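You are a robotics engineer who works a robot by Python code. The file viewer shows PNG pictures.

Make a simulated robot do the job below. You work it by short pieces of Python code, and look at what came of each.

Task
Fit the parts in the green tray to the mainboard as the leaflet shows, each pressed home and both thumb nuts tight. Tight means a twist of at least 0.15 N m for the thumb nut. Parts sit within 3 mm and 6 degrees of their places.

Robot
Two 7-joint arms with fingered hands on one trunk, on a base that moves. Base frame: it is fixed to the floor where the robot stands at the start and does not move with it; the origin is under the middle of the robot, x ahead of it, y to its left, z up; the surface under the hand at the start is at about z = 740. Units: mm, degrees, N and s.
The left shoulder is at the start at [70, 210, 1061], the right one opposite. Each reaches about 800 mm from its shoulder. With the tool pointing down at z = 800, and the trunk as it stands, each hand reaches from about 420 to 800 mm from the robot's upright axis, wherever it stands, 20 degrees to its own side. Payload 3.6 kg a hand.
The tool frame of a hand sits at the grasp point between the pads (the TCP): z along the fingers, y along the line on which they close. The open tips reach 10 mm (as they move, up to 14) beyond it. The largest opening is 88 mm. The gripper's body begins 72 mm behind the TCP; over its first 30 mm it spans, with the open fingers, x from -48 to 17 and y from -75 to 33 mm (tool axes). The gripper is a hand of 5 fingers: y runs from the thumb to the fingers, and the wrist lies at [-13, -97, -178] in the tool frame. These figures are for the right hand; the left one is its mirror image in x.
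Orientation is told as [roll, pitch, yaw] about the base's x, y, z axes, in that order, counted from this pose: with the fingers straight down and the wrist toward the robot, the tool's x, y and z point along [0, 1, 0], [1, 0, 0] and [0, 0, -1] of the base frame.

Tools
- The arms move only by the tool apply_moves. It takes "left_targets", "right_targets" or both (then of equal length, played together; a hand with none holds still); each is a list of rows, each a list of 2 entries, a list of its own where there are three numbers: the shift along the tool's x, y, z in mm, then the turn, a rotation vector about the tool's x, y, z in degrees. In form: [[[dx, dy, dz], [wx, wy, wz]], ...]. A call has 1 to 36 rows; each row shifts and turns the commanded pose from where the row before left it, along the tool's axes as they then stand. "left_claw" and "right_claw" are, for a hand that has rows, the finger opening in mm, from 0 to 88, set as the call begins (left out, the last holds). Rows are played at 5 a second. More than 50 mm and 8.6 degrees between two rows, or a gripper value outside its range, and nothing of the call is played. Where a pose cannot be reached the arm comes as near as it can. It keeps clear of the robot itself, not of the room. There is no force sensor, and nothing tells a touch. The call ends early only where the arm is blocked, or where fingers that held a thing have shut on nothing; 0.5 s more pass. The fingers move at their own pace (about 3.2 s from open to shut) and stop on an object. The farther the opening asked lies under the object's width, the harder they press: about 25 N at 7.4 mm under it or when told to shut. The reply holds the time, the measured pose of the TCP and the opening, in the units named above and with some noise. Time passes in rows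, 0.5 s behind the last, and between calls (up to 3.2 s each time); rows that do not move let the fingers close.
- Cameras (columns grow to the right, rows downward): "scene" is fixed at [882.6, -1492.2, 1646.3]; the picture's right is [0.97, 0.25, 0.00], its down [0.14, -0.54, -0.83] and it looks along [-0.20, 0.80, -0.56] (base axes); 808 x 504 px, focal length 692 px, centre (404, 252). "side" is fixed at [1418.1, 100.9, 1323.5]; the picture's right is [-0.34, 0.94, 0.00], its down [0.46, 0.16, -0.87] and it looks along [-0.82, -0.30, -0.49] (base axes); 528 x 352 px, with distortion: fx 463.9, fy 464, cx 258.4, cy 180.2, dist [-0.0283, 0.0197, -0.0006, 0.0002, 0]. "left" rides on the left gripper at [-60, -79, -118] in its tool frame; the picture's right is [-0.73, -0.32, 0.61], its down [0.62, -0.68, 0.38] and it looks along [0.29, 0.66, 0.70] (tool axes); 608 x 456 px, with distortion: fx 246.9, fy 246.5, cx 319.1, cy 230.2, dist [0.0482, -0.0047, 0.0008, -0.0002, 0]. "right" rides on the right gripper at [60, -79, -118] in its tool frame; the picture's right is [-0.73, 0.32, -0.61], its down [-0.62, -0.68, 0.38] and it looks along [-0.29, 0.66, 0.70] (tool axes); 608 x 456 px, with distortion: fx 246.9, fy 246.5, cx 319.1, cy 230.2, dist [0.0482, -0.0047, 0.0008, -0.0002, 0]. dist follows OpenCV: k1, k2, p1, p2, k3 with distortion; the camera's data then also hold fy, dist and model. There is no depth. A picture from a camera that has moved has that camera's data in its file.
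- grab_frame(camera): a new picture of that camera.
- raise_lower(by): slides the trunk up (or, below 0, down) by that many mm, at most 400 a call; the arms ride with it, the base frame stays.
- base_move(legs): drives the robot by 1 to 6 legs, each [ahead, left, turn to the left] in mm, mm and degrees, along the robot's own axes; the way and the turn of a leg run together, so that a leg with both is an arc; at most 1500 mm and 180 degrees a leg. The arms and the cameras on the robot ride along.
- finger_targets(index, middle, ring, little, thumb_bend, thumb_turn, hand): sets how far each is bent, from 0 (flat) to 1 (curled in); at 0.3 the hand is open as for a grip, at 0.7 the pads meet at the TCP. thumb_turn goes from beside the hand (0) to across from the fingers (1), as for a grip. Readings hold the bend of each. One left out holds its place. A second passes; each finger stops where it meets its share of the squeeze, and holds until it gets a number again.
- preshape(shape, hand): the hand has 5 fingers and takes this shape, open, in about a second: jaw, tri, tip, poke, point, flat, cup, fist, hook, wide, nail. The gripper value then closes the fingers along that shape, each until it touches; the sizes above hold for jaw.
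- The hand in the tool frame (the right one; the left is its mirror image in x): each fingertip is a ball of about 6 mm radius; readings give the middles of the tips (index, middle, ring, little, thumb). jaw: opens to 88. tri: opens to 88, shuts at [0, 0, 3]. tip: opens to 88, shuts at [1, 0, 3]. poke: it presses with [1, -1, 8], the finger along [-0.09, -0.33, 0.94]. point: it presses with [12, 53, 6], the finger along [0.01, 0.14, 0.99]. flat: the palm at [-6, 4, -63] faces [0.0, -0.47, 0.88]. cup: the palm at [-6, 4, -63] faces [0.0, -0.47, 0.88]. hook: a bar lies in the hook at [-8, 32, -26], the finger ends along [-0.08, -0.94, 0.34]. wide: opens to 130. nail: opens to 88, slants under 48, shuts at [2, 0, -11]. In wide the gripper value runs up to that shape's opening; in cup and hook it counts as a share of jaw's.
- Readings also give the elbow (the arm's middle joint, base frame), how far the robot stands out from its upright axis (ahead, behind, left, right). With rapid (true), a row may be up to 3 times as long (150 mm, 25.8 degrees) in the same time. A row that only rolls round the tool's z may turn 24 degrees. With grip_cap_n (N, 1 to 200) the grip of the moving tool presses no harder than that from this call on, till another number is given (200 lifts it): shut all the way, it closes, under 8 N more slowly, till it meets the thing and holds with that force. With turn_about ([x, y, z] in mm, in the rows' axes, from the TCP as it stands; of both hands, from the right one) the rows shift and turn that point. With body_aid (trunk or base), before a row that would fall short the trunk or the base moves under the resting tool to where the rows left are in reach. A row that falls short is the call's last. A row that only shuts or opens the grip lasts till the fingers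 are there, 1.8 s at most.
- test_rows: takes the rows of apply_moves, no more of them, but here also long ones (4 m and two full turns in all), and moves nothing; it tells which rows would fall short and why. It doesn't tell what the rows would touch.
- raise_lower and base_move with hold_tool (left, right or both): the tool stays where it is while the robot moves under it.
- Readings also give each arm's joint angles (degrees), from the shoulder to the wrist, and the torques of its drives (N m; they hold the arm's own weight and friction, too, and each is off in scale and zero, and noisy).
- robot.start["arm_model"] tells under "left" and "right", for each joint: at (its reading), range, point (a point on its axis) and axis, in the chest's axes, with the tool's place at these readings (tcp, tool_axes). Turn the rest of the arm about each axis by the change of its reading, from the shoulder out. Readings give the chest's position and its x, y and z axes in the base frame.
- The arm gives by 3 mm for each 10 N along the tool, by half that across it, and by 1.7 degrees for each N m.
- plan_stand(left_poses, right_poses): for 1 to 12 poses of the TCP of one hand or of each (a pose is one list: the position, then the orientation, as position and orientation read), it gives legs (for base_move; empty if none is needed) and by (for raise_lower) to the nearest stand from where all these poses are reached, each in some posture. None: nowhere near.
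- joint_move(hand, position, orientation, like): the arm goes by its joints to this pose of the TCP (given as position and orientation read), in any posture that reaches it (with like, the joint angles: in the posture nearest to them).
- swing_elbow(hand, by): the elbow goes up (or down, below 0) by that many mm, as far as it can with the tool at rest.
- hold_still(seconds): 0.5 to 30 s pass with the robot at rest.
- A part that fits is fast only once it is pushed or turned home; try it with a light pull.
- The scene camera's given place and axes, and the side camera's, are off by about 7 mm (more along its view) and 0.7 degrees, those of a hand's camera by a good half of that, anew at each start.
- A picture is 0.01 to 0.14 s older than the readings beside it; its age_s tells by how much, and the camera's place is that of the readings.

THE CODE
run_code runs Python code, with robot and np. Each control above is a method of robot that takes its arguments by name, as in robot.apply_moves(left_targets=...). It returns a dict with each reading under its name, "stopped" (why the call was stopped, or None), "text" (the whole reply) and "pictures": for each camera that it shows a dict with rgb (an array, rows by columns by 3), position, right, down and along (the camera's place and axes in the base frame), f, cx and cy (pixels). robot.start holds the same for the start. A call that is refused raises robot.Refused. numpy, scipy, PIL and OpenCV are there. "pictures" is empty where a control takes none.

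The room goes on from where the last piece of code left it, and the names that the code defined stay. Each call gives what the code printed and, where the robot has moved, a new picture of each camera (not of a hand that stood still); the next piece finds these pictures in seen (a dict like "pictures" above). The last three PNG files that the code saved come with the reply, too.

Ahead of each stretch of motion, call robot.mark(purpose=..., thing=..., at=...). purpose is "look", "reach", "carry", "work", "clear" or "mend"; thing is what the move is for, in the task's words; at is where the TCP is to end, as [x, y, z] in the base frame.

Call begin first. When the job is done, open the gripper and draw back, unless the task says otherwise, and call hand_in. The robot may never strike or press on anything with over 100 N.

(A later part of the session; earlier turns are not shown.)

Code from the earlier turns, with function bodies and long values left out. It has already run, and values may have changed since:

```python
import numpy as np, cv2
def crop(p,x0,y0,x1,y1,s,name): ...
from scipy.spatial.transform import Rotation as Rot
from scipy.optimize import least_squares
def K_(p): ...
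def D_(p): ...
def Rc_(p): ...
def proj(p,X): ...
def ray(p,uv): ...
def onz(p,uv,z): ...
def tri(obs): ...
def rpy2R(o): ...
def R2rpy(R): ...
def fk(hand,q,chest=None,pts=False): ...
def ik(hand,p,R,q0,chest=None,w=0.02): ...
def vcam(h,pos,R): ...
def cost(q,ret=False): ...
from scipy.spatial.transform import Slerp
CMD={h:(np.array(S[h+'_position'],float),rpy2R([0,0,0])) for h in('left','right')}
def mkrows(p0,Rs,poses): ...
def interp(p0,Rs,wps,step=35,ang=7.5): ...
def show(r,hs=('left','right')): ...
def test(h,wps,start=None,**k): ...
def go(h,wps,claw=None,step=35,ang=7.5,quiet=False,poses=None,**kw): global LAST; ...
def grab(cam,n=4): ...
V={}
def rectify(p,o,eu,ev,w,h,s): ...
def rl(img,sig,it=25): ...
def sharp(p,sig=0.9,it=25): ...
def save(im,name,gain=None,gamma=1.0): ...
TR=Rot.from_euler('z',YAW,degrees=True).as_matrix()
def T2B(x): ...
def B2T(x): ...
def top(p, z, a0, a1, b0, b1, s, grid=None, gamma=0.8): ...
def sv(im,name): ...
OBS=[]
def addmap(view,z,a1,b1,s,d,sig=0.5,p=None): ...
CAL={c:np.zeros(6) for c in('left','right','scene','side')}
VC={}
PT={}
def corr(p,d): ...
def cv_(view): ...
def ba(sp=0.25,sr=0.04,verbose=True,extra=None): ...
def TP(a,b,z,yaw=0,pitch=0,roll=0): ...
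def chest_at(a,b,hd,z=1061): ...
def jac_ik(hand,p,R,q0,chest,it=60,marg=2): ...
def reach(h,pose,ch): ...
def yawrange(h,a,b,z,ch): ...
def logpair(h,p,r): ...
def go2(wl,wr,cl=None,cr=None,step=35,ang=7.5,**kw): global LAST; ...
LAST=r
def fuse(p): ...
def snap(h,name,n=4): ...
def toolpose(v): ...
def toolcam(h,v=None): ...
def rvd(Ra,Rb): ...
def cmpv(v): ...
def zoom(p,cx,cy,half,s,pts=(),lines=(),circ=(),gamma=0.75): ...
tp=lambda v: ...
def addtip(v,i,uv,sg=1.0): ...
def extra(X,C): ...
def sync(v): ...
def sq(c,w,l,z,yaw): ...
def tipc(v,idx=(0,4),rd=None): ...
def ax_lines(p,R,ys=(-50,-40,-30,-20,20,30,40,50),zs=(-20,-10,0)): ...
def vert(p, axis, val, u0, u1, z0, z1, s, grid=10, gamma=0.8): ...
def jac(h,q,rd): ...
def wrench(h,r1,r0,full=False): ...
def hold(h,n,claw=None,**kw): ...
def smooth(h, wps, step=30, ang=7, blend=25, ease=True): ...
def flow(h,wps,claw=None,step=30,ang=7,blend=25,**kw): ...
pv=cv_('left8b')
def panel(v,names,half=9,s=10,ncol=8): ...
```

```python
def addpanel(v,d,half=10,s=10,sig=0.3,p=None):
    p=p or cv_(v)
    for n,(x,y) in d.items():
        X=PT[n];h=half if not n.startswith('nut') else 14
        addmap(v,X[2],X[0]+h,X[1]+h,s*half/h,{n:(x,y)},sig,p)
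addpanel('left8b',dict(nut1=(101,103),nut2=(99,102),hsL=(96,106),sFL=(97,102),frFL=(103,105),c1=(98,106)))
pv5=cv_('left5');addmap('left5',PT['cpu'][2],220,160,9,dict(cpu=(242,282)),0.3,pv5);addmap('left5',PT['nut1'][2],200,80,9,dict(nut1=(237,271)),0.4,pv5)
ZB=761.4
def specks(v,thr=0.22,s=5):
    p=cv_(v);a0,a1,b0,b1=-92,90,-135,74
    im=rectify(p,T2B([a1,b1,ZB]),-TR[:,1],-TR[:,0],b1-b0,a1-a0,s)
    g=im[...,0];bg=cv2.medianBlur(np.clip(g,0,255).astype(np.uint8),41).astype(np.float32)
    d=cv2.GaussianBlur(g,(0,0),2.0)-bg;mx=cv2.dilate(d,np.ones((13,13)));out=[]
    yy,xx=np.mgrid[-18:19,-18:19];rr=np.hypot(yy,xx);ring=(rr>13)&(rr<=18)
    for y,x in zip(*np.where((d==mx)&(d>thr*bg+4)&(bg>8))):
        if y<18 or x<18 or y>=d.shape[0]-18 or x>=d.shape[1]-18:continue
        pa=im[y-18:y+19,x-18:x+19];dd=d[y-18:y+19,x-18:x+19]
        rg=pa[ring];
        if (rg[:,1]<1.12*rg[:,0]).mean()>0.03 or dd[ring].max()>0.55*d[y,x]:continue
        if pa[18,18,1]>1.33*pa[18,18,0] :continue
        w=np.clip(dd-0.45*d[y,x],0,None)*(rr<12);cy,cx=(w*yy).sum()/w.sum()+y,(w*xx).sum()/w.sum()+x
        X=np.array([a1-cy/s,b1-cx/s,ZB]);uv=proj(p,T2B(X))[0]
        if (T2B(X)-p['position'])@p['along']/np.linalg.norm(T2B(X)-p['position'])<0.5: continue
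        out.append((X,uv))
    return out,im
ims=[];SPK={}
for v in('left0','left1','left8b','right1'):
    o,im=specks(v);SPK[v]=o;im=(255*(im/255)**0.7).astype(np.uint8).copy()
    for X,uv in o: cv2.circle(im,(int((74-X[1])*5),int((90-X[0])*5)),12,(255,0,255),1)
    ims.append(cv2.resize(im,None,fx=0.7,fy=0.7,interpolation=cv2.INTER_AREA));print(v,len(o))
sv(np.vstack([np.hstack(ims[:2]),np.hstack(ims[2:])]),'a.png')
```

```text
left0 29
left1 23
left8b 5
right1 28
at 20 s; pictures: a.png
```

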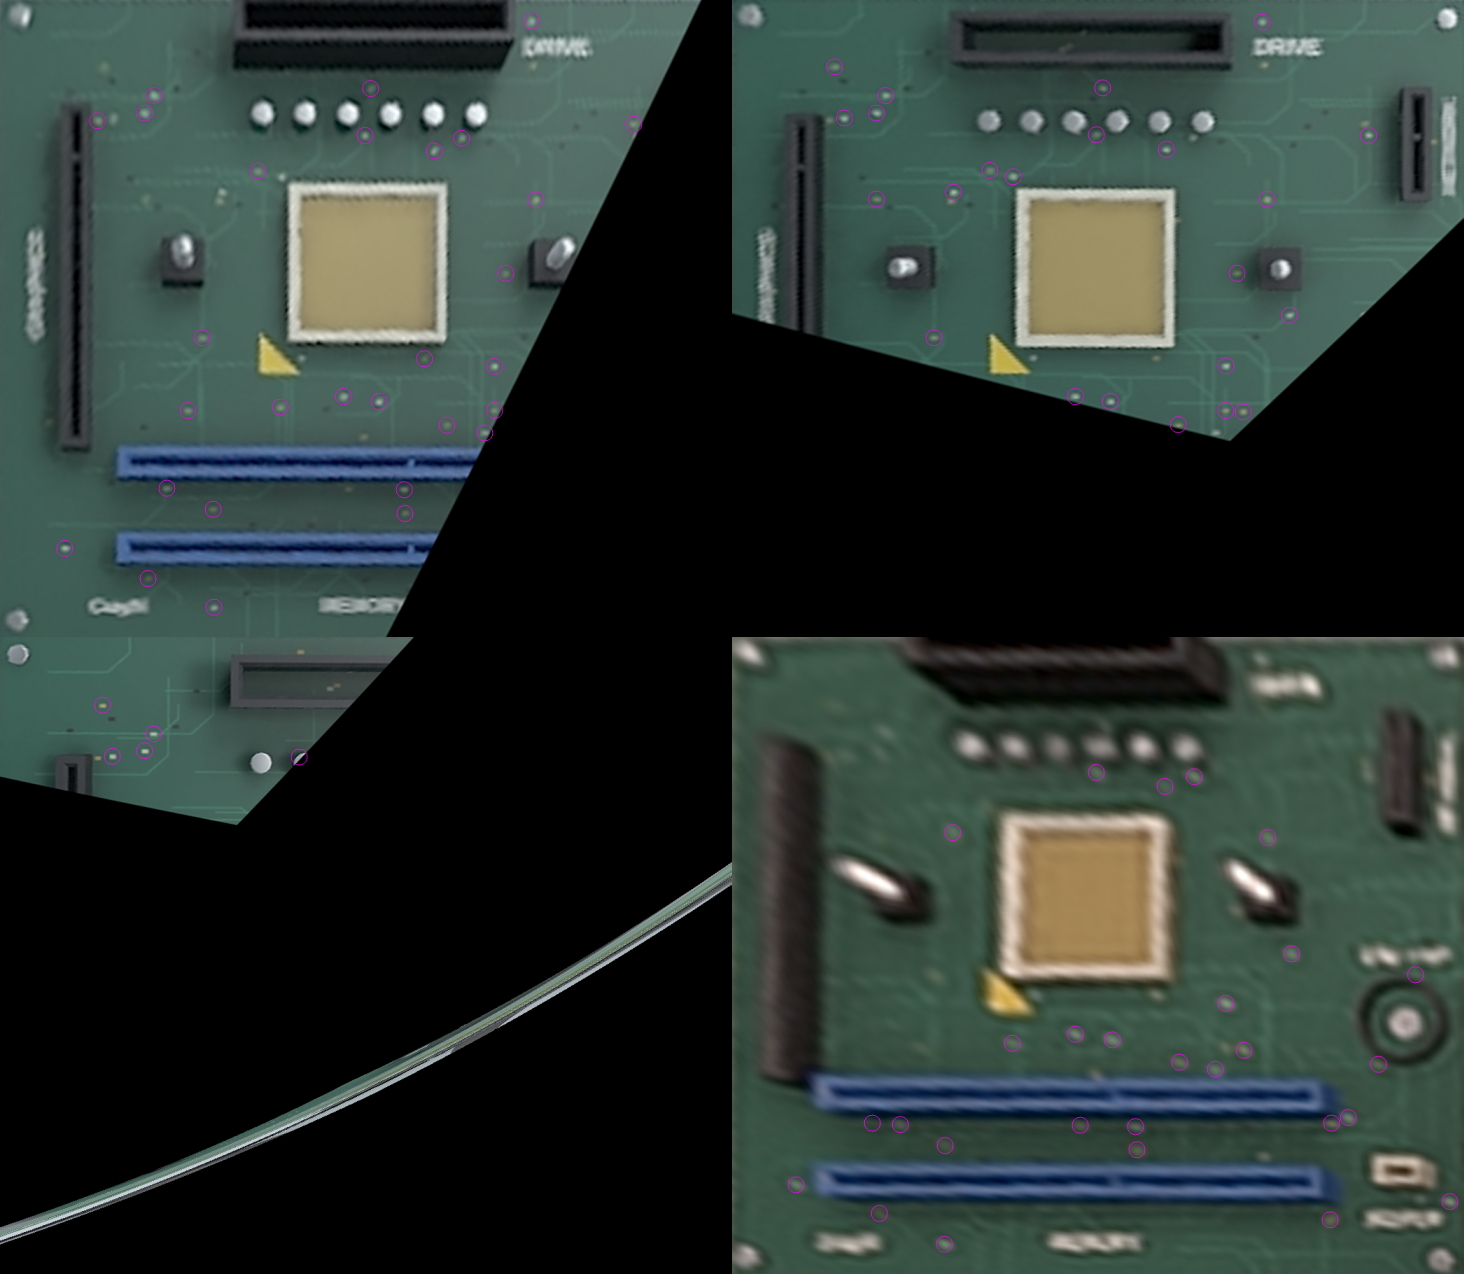

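```python
from scipy.sparse import lil_matrix
def inimg(uv,m=5): return m<uv[0]<607-m and m<uv[1]<455-m
def addspecks(v,o=None,new=True):
    if o is None:o=specks(v)[0]
    o=[x for x in o if inimg(x[1])];OBS[:]=[q for q in OBS if not(q[0]==v and q[1].startswith('_'))]
    names=[n for n in PT if n.startswith('_')];sh=np.zeros(2);nm=0
    if not o:return 0
    X=np.array([x[0][:2] for x in o])
    if names:
        Kn=np.array([PT[n][:2] for n in names]);D=Kn[None]-X[:,None];cand=D[np.linalg.norm(D,axis=2)<4]
        if len(cand):
            sc_=[(np.linalg.norm(cand-c,axis=1)<0.6).sum()-0.05*np.linalg.norm(c) for c in cand];c=cand[np.argmax(sc_)];sh=cand[np.linalg.norm(cand-c,axis=1)<0.6].mean(0)
    for x,uv in o:
        n=None
        if names:
            d=np.linalg.norm(Kn-(x[:2]+sh),axis=1)
            if d.min()<0.9:n=names[d.argmin()];nm+=1
            elif d.min()<2.0:continue
        if n is None:
            if not new:continue
            n='_%d'%len(PT);PT[n]=np.r_[x[:2]+sh,ZB]
        OBS.append((v,n,uv,0.2))
    return nm
def ba(sp=0.8,sr=0.05,verbose=True):
    global ZB
    from collections import Counter
    cnt=Counter(o[1] for o in OBS);names=sorted(n for n in cnt if cnt[n]>1);ob=[o for o in OBS if cnt[o[1]]>1];ni={n:i for i,n in enumerate(names)}
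    views=sorted({o[0] for o in ob});hv=[v for v in views if V[v]['cam'] in('left','right')];cams=list(CAL)
    for n in names:
        if n not in PT: PT[n]=B2T(tri([(cv_(o[0]),o[2]) for o in ob if o[1]==n])[0])
    spi=np.array([ni[n] for n in names if n.startswith('_')],int);old=np.mean([PT[names[i]] for i in spi],0)
    x=np.r_[np.ravel([CAL[c] for c in cams]),np.ravel([VC.get(v,np.zeros(6)) for v in hv]),np.ravel([PT[n] for n in names]),ZB];o0=24+6*len(hv);N=len(x)
    by={v:(np.array([ni[o[1]] for o in ob if o[0]==v]),np.array([o[2] for o in ob if o[0]==v]),np.array([o[3] for o in ob if o[0]==v])) for v in views}
    def fv(v,c,w,X):
        p=corr(V[v],c)
        if w is not None:p=corr(p,w)
        return (proj(p,T2B(X))-by[v][1])/by[v][2][:,None]
    for it in range(6):
        H=np.zeros((N,N));g=np.zeros(N);X=x[o0:-1].reshape(-1,3);rep=[]
        for v in views:
            ci=6*cams.index(V[v]['cam']);wi=24+6*hv.index(v) if v in hv else None;c=x[ci:ci+6];w=x[wi:wi+6] if wi else None;i=by[v][0]
            e=fv(v,c,w,X[i]);J=np.zeros((len(i),2,N))
            for k in range(6):
                d=np.eye(6)[k]*1e-4;J[:,:,ci+k]=(fv(v,c+d,w,X[i])-e)/1e-4
                if wi:J[:,:,wi+k]=(fv(v,c,w+d,X[i])-e)/1e-4
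            for k in range(3):J[np.arange(len(i)),:,o0+3*i+k]=(fv(v,c,w,X[i]+np.eye(3)[k]*1e-4)-e)/1e-4
            wt=1/np.sqrt(1+(e**2).sum(1)/6);Jw=(J*wt[:,None,None]).reshape(-1,N);H+=Jw.T@Jw;g+=Jw.T@(e*wt[:,None]).ravel()
            ep=e*by[v][2][:,None];rep.append('%s n%d %.2f%s'%(v,len(i),np.sqrt((ep**2).mean()),''.join(' !'+names[k] for k,ee in zip(i,ep) if np.abs(ee).max()>1.2)))
        def fe(x):
            X=x[o0:-1].reshape(-1,3);return extra(dict(zip(names,X)),dict(zip(cams,x[:24].reshape(4,6))))
        e=fe(x);J=np.zeros((len(e),N))
        for k in list(range(12))+[o0+3*ni[n]+2 for n in names if not n.startswith('_')]:
            d=np.zeros(N);d[k]=1e-4;J[:,k]=(fe(x+d)-e)/1e-4
        H+=J.T@J;g+=J.T@e
        pr=np.r_[[2.5,2.5,2.5,.35,.35,.35]*2,[5,5,8,.5,.5,.5]*2,[sp,sp,sp,sr,sr,sr]*len(hv)];H[np.arange(o0),np.arange(o0)]+=1/pr**2;g[:o0]+=x[:o0]/pr**2
        for i in spi:
            k=o0+3*i+2;e=(x[k]-x[-1]);w=1/0.02**2;H[k,k]+=w;H[-1,-1]+=w;H[k,-1]-=w;H[-1,k]-=w;g[k]+=w*e;g[-1]-=w*e
        H+=1e-3*np.eye(N);x=x-np.linalg.solve(H,g)
    for k,c in enumerate(cams):CAL[c]=x[6*k:6*k+6].copy()
    for k,v in enumerate(hv):VC[v]=x[24+6*k:30+6*k].copy()
    for n,X in zip(names,x[o0:-1].reshape(-1,3)):PT[n]=X.copy()
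    ZB=x[-1];sh=np.mean([PT[names[i]] for i in spi],0)-old
    for n in PT:
        if n not in ni:PT[n]=PT[n]+sh
    print('shift of the map',sh,'ZB %.2f'%ZB)
    if verbose:
        print(' | '.join(rep));sdv=np.sqrt(np.diag(np.linalg.inv(H)))
        for k,c in enumerate(cams[:2]):print(c,CAL[c],'+-',sdv[6*k:6*k+6])
        print({n:PT[n].round(1).tolist() for n in names if not n.startswith('_')})
for v in('left1','left0','left8b','right1'):print(v,addspecks(v,SPK[v]))
print(addspecks('right0'))
ba()
cmpv('left8b');sync('left8b')
robot.mark(purpose='mend',thing='processor',at=T2B([187.3,105,740]).round().tolist())
r=flow('left',[TP(187.3,104.6,785,1.1),TP(187.3,104.6,750,1.1)],claw=28,step=22,grip_cap_n=200)
snap('left','left9');cmpv('left9')
sv(np.vstack([top(cv_('left9'),745.4,150,220,65,140,8,10),panel('left9',['nut1','nut2','frFL'],10)]),'a.png')
sv(zoom(cv_('left9'),325,280,(60,70),6,circ=tipc('left9')),'b.png')
```

```text
left1 0
left0 11
left8b 4
right1 19
11
shift of the map [ 0.1   0.23 -0.29] ZB 761.11
left0 n38 0.13 | left1 n30 0.13 | left2 n6 0.12 | left3 n4 0.42 | left5 n2 0.13 | left8b n10 0.10 | right0 n25 0.24 | right1 n35 0.20 | scene0 n13 0.31 | side0 n17 0.14
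left [ 0.11  3.71 -0.21 -0.02  0.13  0.13] +- [0.43 0.43 0.95 0.11 0.11 0.11]
right [ 0.27 -2.4  -0.86 -0.14  0.26 -0.05] +- [0.5  0.55 0.96 0.1  0.09 0.08]
{'buz': [-73.3, -320.3, 760.2], 'c1': [55.0, -0.3, 766.8], 'c6': [54.8, -60.7, 766.8], 'coin': [9.5, -270.7, 743.1], 'cpu': [188.9, 134.0, 745.0], 'frFL': [104.7, 89.5, 749.6], 'hold': [-20.0, -118.2, 761.7], 'hsL': [175.3, -36.9, 745.4], 'hsR': [152.0, -138.3, 745.4], 'kFL': [36.0, -7.8, 765.9], 'kFR': [35.9, -52.9, 765.8], 'kNL': [-8.3, -7.8, 765.9], 'kNR': [-8.6, -52.4, 765.9], 'nut1': [169.6, 54.1, 774.0], 'nut2': [169.4, 4.1, 774.0], 'sFL': [85.6, 68.8, 761.7], 'sFR': [84.5, -129.8, 761.7], 'sNL': [-86.7, 69.3, 761.7], 'sNR': [-87.9, -128.8, 761.7], 'tri': [-12.8, -3.3, 761.6]}
left8b tool(T) [144.4  67.1 818.2] read [-0.27  0.   -0.2 ] [ 0.05 -0.09 -0.01] cam [-0.34  0.34 -0.32] [-0.04  0.1  -0.  ] cmd [-129.4  -97.6  -35.2] [ 0.05 -0.49 -3.36]
t 21.7 stopped None
left pos [782.0, 73.4, 749.2] ori [0.2, -0.2, -17.6] gap 27.3 | cmd [781.1  73.3 750. ] [  0.    0.  -17.8]
   q [82.9, 47.2, -103.1, 82.5, 55.8, -44.8, 54.7] tau [15.95, -0.2, 5.79, -0.31, -0.4, 0.44, -0.09]
   tips [[-1.7, 20.4, -9.7], [6.9, -3.0, -40.2], [20.3, -6.4, -46.6], [30.5, -7.3, -52.3], [-0.5, -21.8, -10.0]]
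left9 tool(T) [187.68 104.72 749.58] read [ 0.45  0.28 -0.38] [-0.03 -0.09  0.01] cam [-0.84 -0.52  0.71] [ 0.03  0.09 -0.01] cmd [-0.38 -0.12  0.42] [-0.23  0.11 -0.19]
at 22 s; pictures: scene, left, side, a.png, b.png
```

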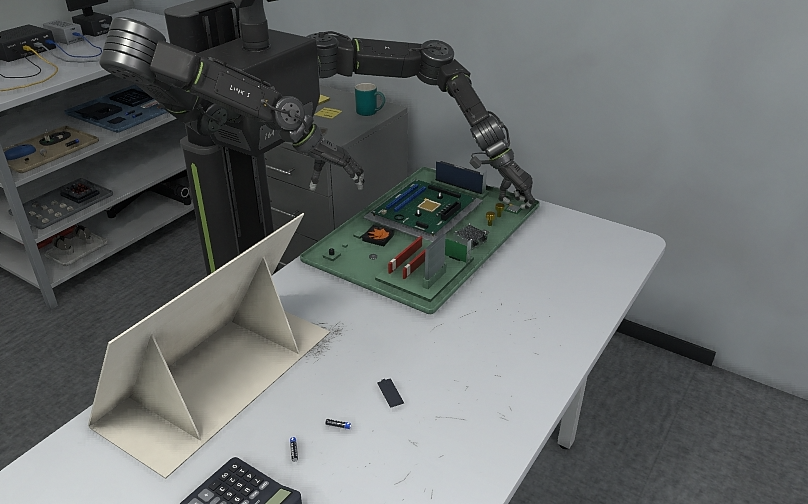

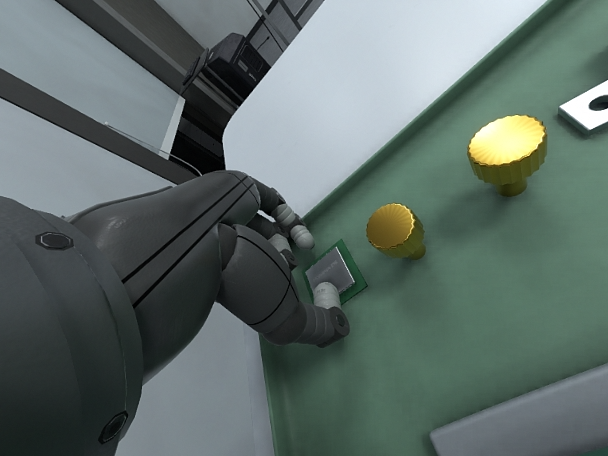

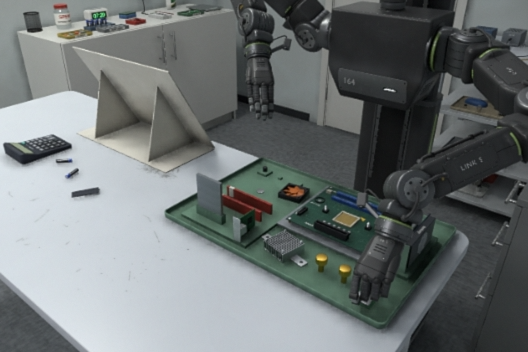

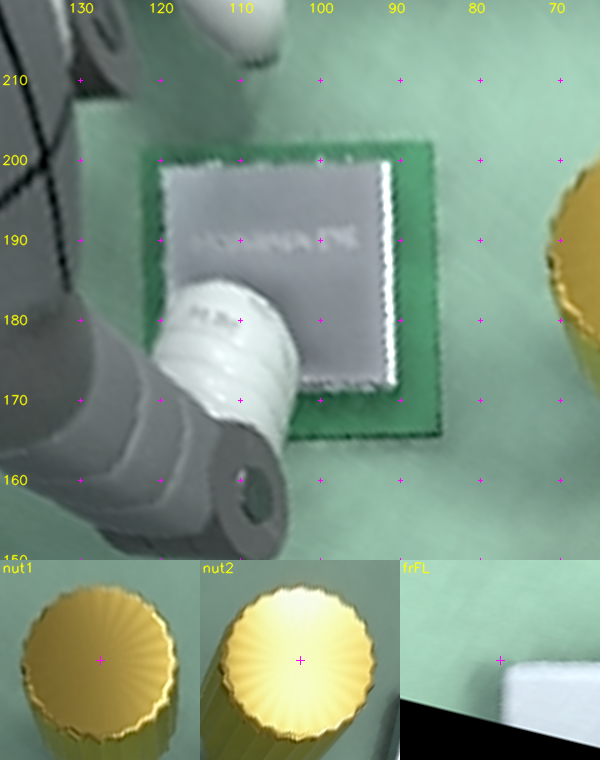

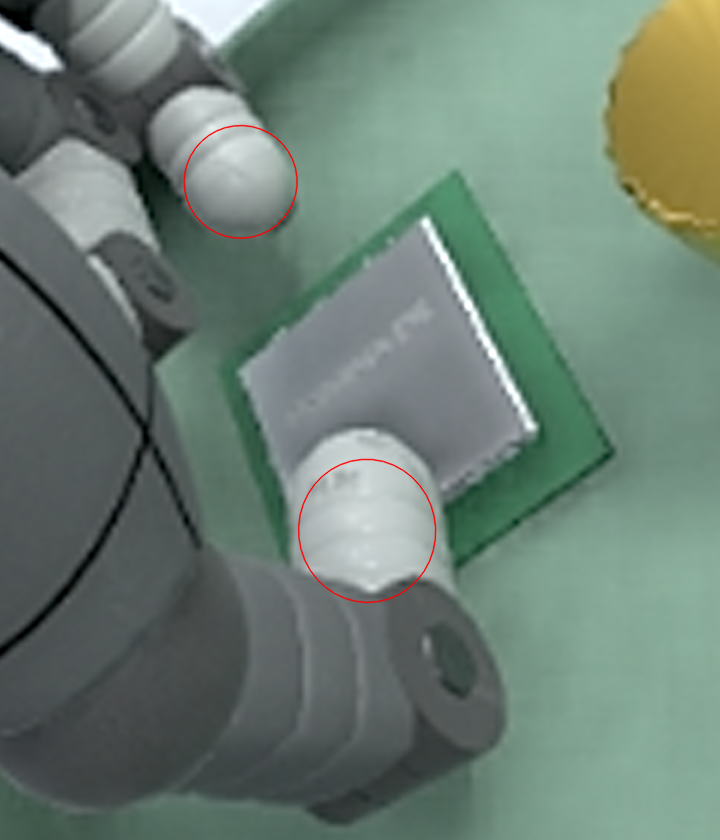

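```python
def pnp(v,sp=0.8,sr=0.05):
    ob=[o for o in OBS if o[0]==v and o[1] in PT];X=T2B(np.array([PT[o[1]] for o in ob]));uv=np.array([o[2] for o in ob]);sg=np.array([o[3] for o in ob])
    p0=corr(V[v],CAL[V[v]['cam']])
    r=least_squares(lambda w:np.r_[((proj(corr(p0,w),X)-uv)/sg[:,None]).ravel(),w/[sp,sp,sp,sr,sr,sr]],np.zeros(6),loss='soft_l1',f_scale=2)
    VC[v]=r.x;print(v,'pnp n',len(ob),'rms px %.2f'%np.sqrt(((proj(corr(p0,r.x),X)-uv)**2).mean()));cmpv(v)
def intool(v,Xt):
    p,R=toolpose(v);return (T2B(Xt)-p)@R
c6=np.mean([B2T(onz(cv_('left6'),uv,745.2)) for uv in[(325.2,237.2),(342.5,273.3),(305.5,301),(293.5,263)]],0);print('held before',intool('left6',c6))
pv=cv_('left9');uvc=proj(pv,T2B([185.8,105.2,745.4]))[0]
addpanel('left9',dict(nut1=(100,103),nut2=(98,103),frFL=(101,100)));pnp('left9')
cpu2=B2T(onz(cv_('left9'),uvc,745.0));print(cpu2)
sync('left9');off=intool('left6',c6)
r0=LAST
r=go('left',[TP(cpu2[0]-off[1],cpu2[1]+0.8,739.2,1.1)],step=4);print(wrench('left',r,r0))
snap('left','left10');cmpv('left10')
sv(np.vstack([top(cv_('left10'),745.0,150,220,65,140,8,10),panel('left10',['nut1','nut2','frFL'],10)]),'a.png')
sv(zoom(cv_('left10'),320,270,(45,55),9),'b.png')
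```

```text
held before [ 0.32  0.49 -6.45]
left9 pnp n 3 rms px 0.05
left9 tool(T) [187.7  104.67 750.1 ] read [ 0.43  0.33 -0.9 ] [-0.03 -0.09 -0.  ] cam [-0.87 -0.46  0.2 ] [ 0.03  0.09 -0.03] cmd [-0.4  -0.07 -0.1 ] [-0.23  0.11 -0.2 ]
[186.42 105.6  745.  ]
t 22.8 stopped None
left pos [779.6, 75.6, 742.1] ori [-0.2, -0.3, -18.0] gap 27.6 | cmd [780.4  75.4 739.2] [  0.    0.  -17.8]
   q [81.7, 47.4, -103.0, 82.0, 55.3, -43.3, 54.5] tau [13.8, -0.23, 4.09, -0.14, -0.23, 0.19, -0.17]
   tips [[-1.7, 20.4, -9.7], [6.9, -3.0, -40.2], [20.3, -6.4, -46.6], [30.5, -7.3, -52.3], [-1.8, -20.1, -12.2]]
[-0.07  0.06  4.25]
left10 tool(T) [185.18 105.95 742.09] read [-0.04  0.35  0.01] [-0.1  -0.03  0.04] cam [ 0.07 -0.65 -0.02] [ 0.1   0.03 -0.04] cmd [ 0.75  0.45 -2.89] [0.1  0.28 0.24]
at 23 s; pictures: scene, left, side, a.png, b.png
```

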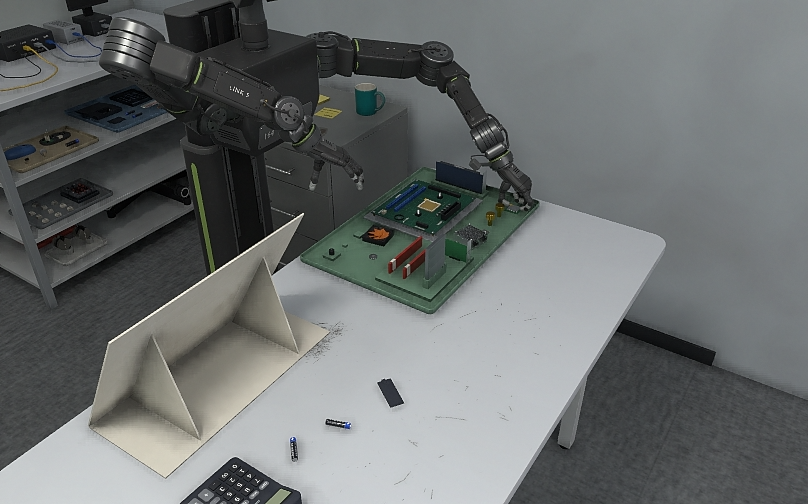

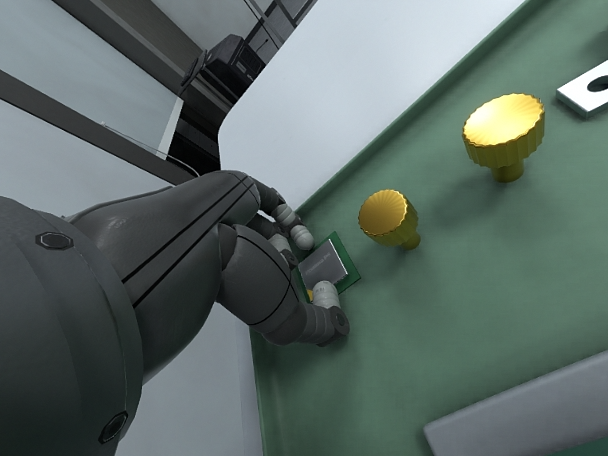

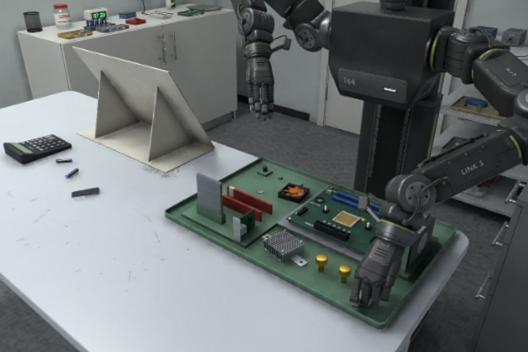

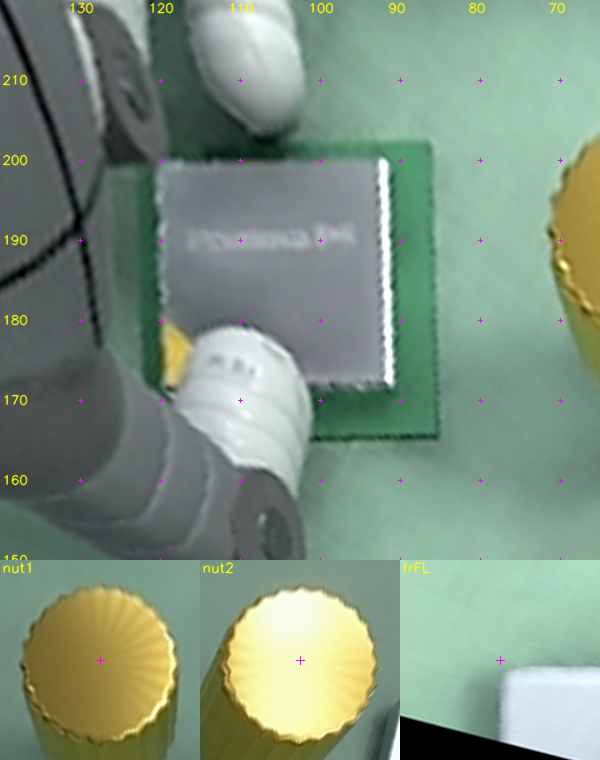

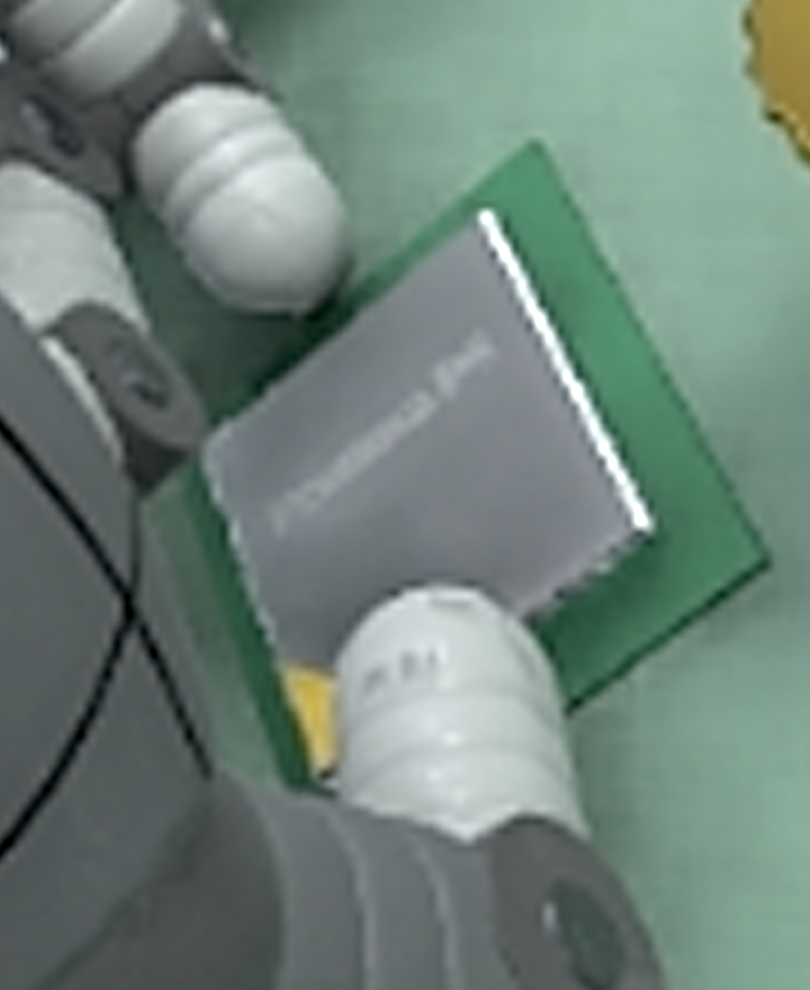

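```python
addpanel('left10',dict(nut1=(100,103),nut2=(99,104),frFL=(100,105)));pnp('left10');cmpv('left5');cmpv('left3')
def shift(va,vb,cx,cy,h=7,s=8):
    A_=zoom(V[va],cx,cy,h,s,gamma=1).astype(np.float32);B_=zoom(V[vb],cx,cy,h+4,s,gamma=1).astype(np.float32)
    m=cv2.matchTemplate(B_,A_,cv2.TM_CCOEFF_NORMED);y,x=np.unravel_index(m.argmax(),m.shape);return np.array([x,y])/s-4,round(float(m.max()),3)
print('index',shift('left9','left10',300,234,6),'thumb',shift('left9','left10',325,294,7),shift('left9','left10',339,319,7))
snap('right','right1d',8);snap('scene','scene4',8)
def same(v,ref):
    for k in('position','right','down','along'):V[v][k]=V[ref][k]
    VC[v]=VC[ref]
same('right1d','right1')
L_=[sq(cpu2,28,28,745,1.1)]
sv(np.hstack([zoom(cv_(v),*proj(cv_(v),T2B(cpu2))[0],20,18,lines=L_,circ=tipc('left10')) for v in('right1d','scene4')]),'a.png')
```

```text
left10 pnp n 3 rms px 0.12
left10 tool(T) [185.66 105.89 742.17] read [-0.51  0.41 -0.07] [-0.1  -0.02  0.05] cam [-0.41 -0.6  -0.1 ] [ 0.1   0.03 -0.03] cmd [ 0.27  0.51 -2.97] [0.1  0.28 0.25]
left5 tool(T) [184.63 133.17 739.1 ] read [ 0.36 -0.18 -0.4 ] [ 0.   -0.03  0.01] cam [ 0.64 -0.6  -0.24] [-0.02  0.03 -0.  ] cmd [-0.03  0.23 -2.1 ] [-0.1  -0.03 -0.09]
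left3 tool(T) [188.76 133.02 744.22] read [ 0.77 -0.91  0.78] [ 0.02 -0.05 -0.01] cam [-0.16 -0.76  0.01] [-0.02  0.03 -0.02] cmd [-0.16  1.28  0.78] [-0.08 -0.06 -0.01]
index (array([0., 0.]), 0.998) thumb (array([-1.38, -0.75]), 0.949) (array([ 0.  , -0.75]), 0.981)
at 23 s; pictures: a.png
```

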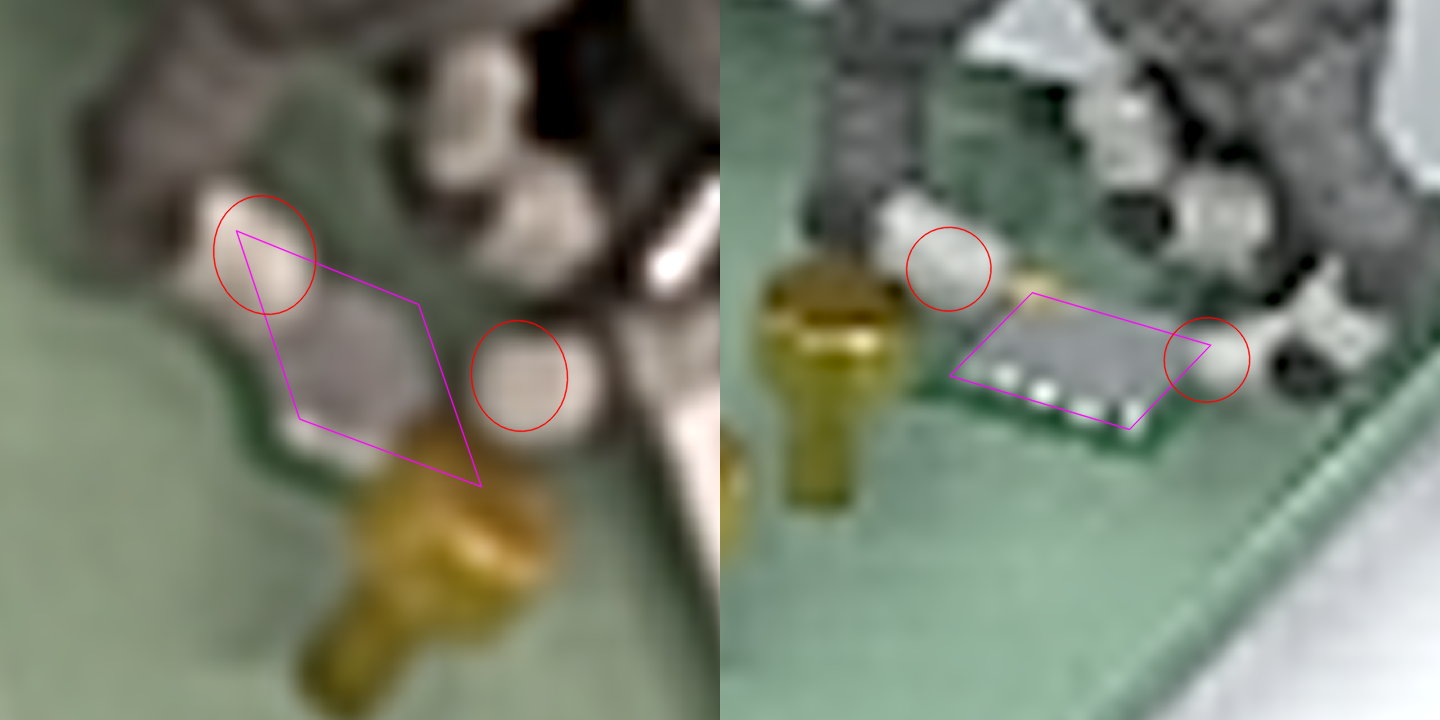

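```python
a_,b_=cpu2[0]-1.5,cpu2[1]+0.8
r0=go('left',None,poses=[TP(a_+0.5,b_,744.5,1.1),TP(a_,b_,744.5,1.1)],claw=31.2)
snap('left','left11',2)
r=go('left',[TP(a_,b_,738.8,1.1)],step=3);print(wrench('left',r,r0))
snap('left','left12');cmpv('left12')
print('index',shift('left11','left12',298,232,6),'thumb',shift('left11','left12',325,296,7),shift('left11','left12',339,321,7))
print('index',shift('left9','left11',300,234,6),'thumb',shift('left9','left11',325,294,7),shift('left9','left11',339,319,7))
sv(np.vstack([top(cv_('left12'),745.0,150,220,65,140,8,10),panel('left12',['nut1','nut2','frFL'],10)]),'a.png')
sv(np.hstack([zoom(cv_(v),320,270,(45,55),9) for v in('left10','left12')]),'b.png')
```

```text
t 23.6 stopped None
left pos [780.2, 76.3, 744.7] ori [-0.1, -0.3, -18.1] gap 30.6 | cmd [779.4  75.8 744.5] [  0.    0.  -17.8]
   q [83.9, 47.7, -105.4, 82.9, 56.1, -42.8, 55.2] tau [16.46, 0.02, 5.94, -0.27, -0.2, 0.35, -0.13]
   tips [[-0.7, 20.7, -10.2], [6.9, -3.0, -40.2], [20.3, -6.4, -46.6], [30.5, -7.3, -52.3], [-0.8, -22.3, -10.7]]
t 25.0 stopped None
left pos [778.2, 77.7, 740.2] ori [-0.1, -0.3, -18.1] gap 31.9 | cmd [779.4  75.8 738.8] [  0.    0.  -17.8]
   q [83.1, 47.4, -105.4, 82.4, 55.6, -42.3, 55.5] tau [13.69, 0.74, 5.17, 0.24, -0.3, 0.16, -0.13]
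   tips [[-1.4, 21.7, -11.0], [6.9, -3.0, -40.2], [20.3, -6.4, -46.6], [30.5, -7.3, -52.3], [-0.6, -22.3, -12.3]]
[-0.68 -0.26  3.09]
left12 tool(T) [183.65 107.43 739.95] read [-0.51  0.41  0.25] [-0.   -0.09  0.02] cam [ 0.94 -0.76 -0.46] [ 0.    0.09 -0.02] cmd [ 1.27 -1.02 -1.15] [0.09 0.21 0.32]
index (array([-1., -1.]), 0.993) thumb (array([-1.  , -1.38]), 0.964) (array([-0.25, -1.5 ]), 0.967)
index (array([-1.12, -0.25]), 0.992) thumb (array([0.12, 4.  ]), 0.955) (array([0.25, 4.  ]), 0.864)
at 25 s; pictures: scene, left, side, a.png, b.png
```

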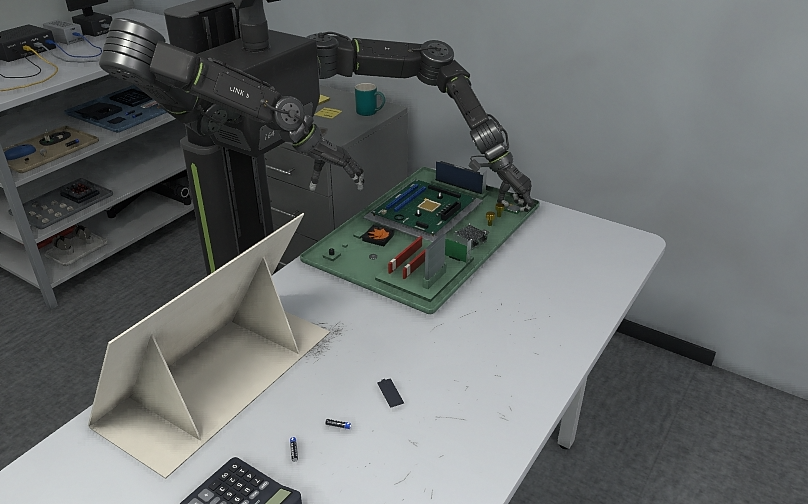

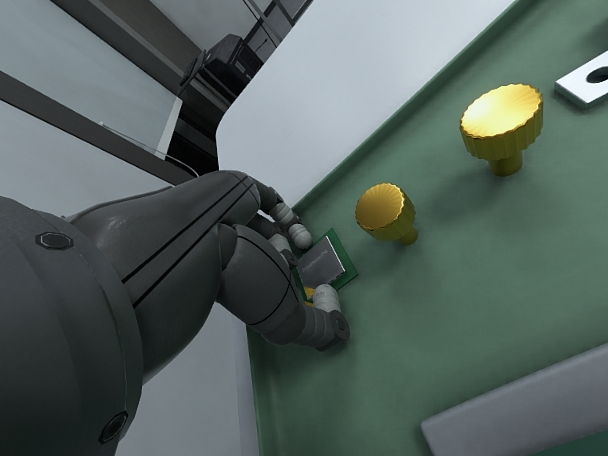

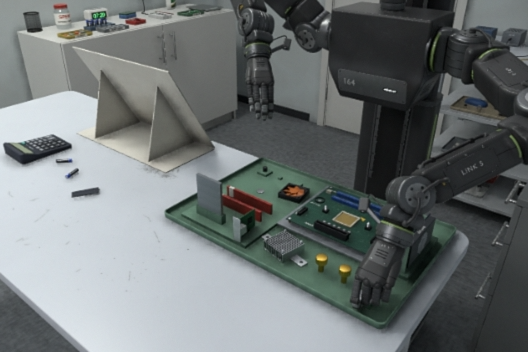

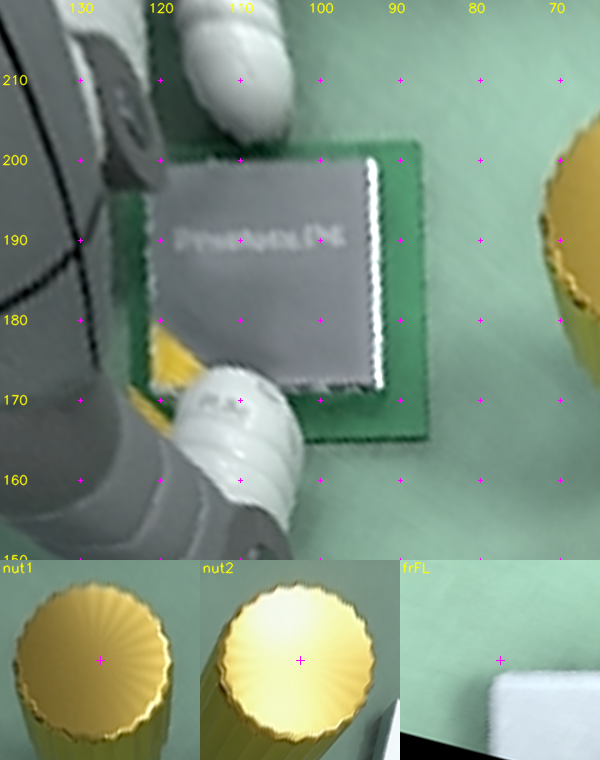

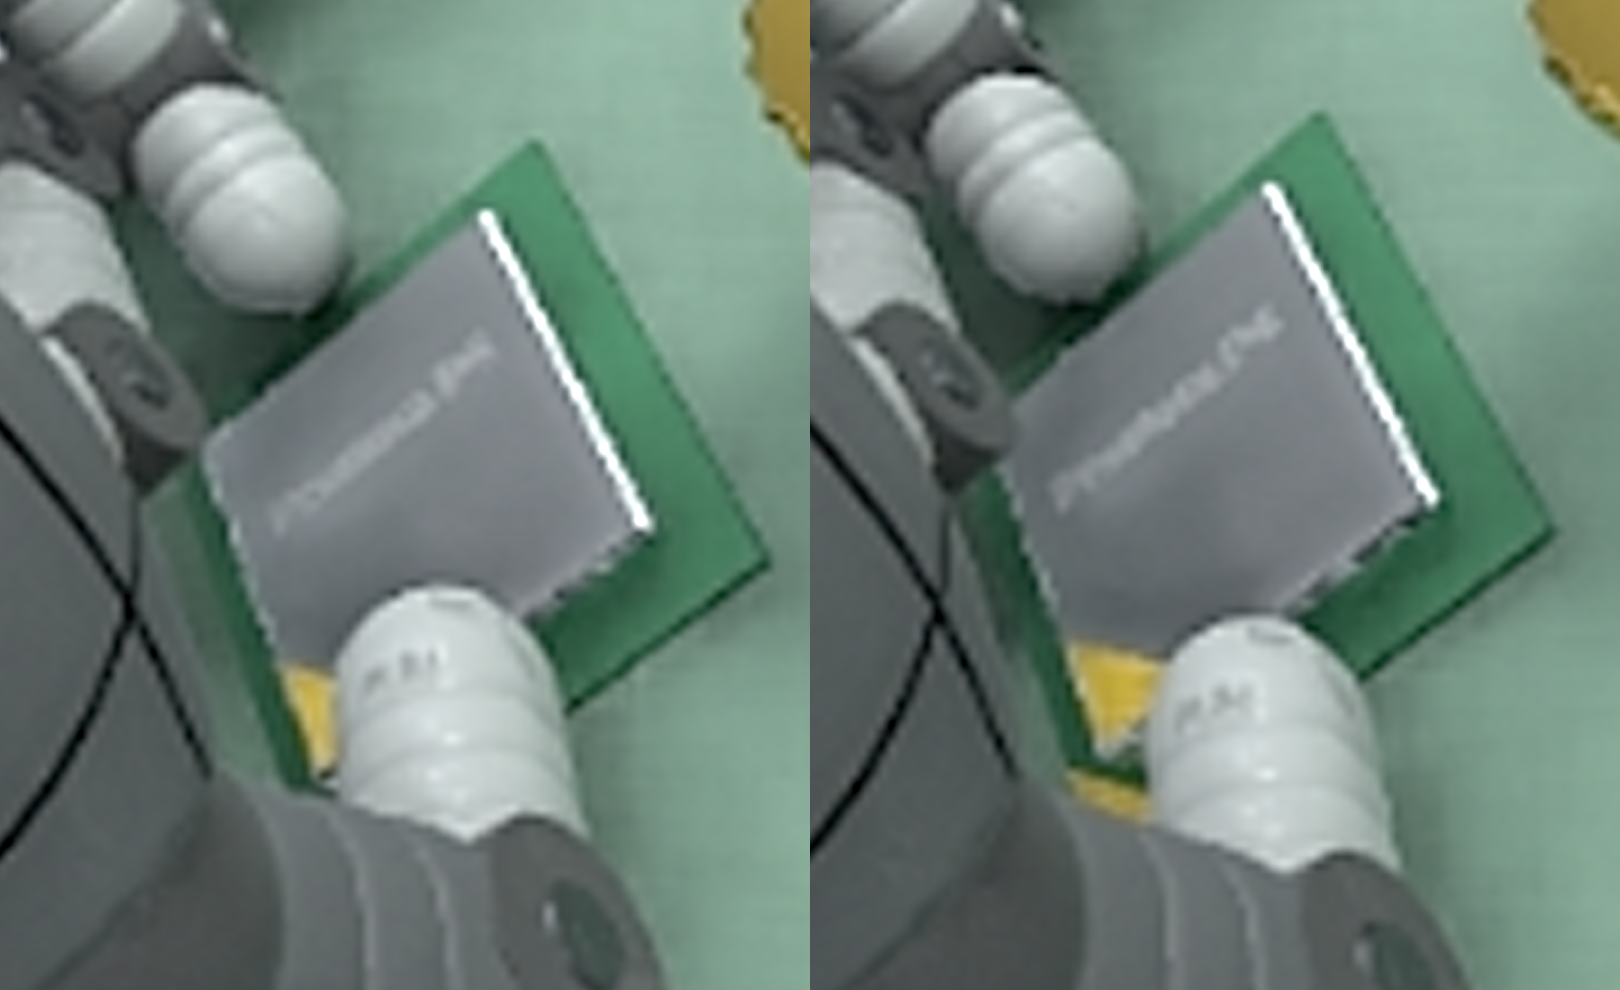

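```python
addpanel('left12',dict(nut1=(93,101),nut2=(95,102),frFL=(91,111)));pnp('left12')
def toprot(p,c,z,yaw,hw,hl,s,grid=5,gamma=0.8):
    R=TR@Rot.from_euler('z',yaw,degrees=True).as_matrix()
    im=rectify(p,T2B([c[0],c[1],z])+R[:,0]*hl+R[:,1]*hw,-R[:,1],-R[:,0],2*hw,2*hl,s)
    im=(255*(im/max(np.percentile(im,99.7),1)).clip(0,1)**gamma).astype(np.uint8).copy()
    for a in np.arange(-(hl//grid)*grid,hl,grid):
        for b in np.arange(-(hw//grid)*grid,hw,grid): cv2.drawMarker(im,(int((hw-b)*s),int((hl-a)*s)),(255,0,255),cv2.MARKER_CROSS,4 if a or b else 12,1)
    return im
sv(np.hstack([toprot(cv_('left6'),c6,745.2,5,22,35,9),toprot(cv_('left10'),cpu2,745,1.1,22,35,9),toprot(cv_('left12'),cpu2,745,1.1,22,35,9),toprot(cv_('left5'),PT['cpu'],745,5,22,35,9)]),'a.png')
snap('right','right1e',8);snap('scene','scene5',8);same('right1e','right1')
sv(np.vstack([np.hstack([zoom(cv_(v),*proj(cv_(v),T2B(cpu2))[0],(20,14),18) for v in vs]) for vs in(('right1d','scene4'),('right1e','scene5'))]),'b.png')
```

```text
left12 pnp n 3 rms px 0.41
left12 tool(T) [184.67 106.45 739.33] read [-1.52  1.39  0.87] [-0.01 -0.08  0.11] cam [-0.07  0.22  0.16] [-0.01  0.1   0.06] cmd [ 0.26 -0.04 -0.53] [0.08 0.22 0.41]
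at 25 s; pictures: a.png, b.png
```

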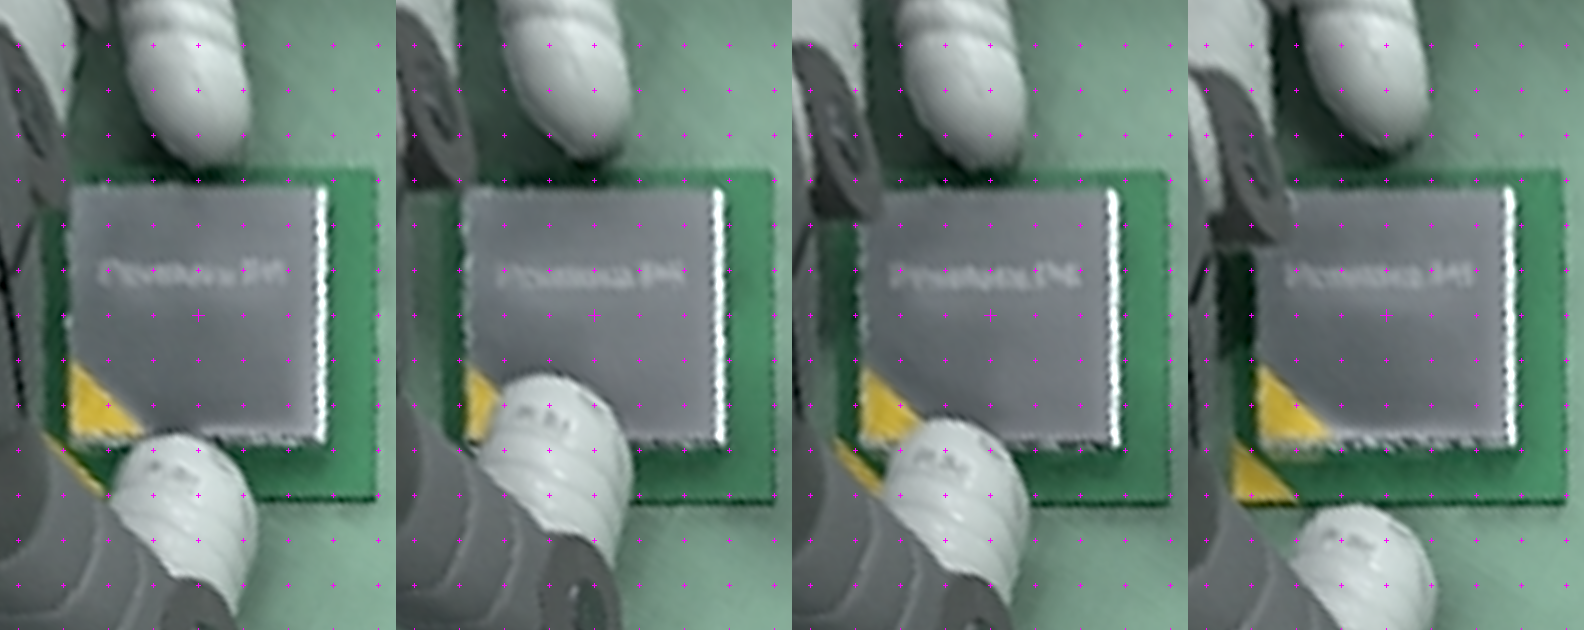

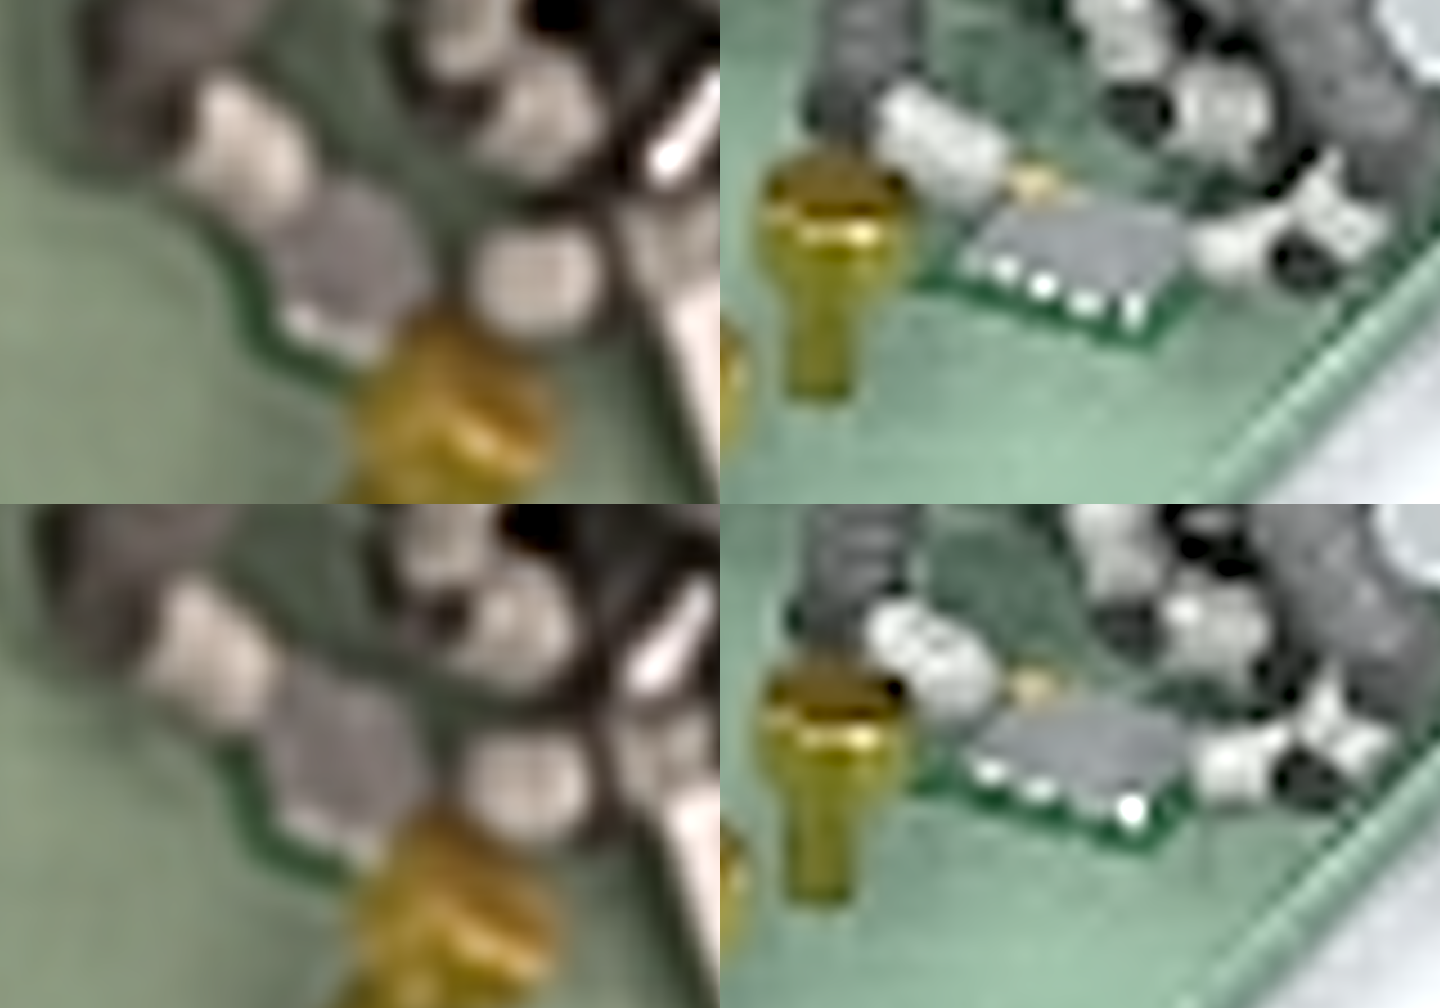

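```python
r=hold('left',2,claw=0,grip_cap_n=6);print(wrench('left',r,r0))
snap('left','left13',2)
sv(np.hstack([zoom(cv_(v),320,270,(45,55),9) for v in('left12','left13')]),'b.png')
```

```text
t 26.4 stopped None
left pos [778.0, 77.9, 740.1] ori [-0.1, -0.4, -18.1] gap 29.9 | cmd [779.4  75.8 738.8] [  0.    0.  -17.8]
   q [83.1, 47.4, -105.4, 82.4, 55.5, -42.3, 55.6] tau [14.1, 0.02, 5.13, -0.09, -0.07, 0.15, -0.14]
   tips [[-1.4, 21.7, -11.0], [6.1, -3.6, -46.1], [20.3, -5.8, -51.6], [29.8, -7.9, -55.4], [-0.5, -19.8, -11.9]]
[0.19 0.09 2.82]
at 26 s; pictures: scene, side, b.png
```

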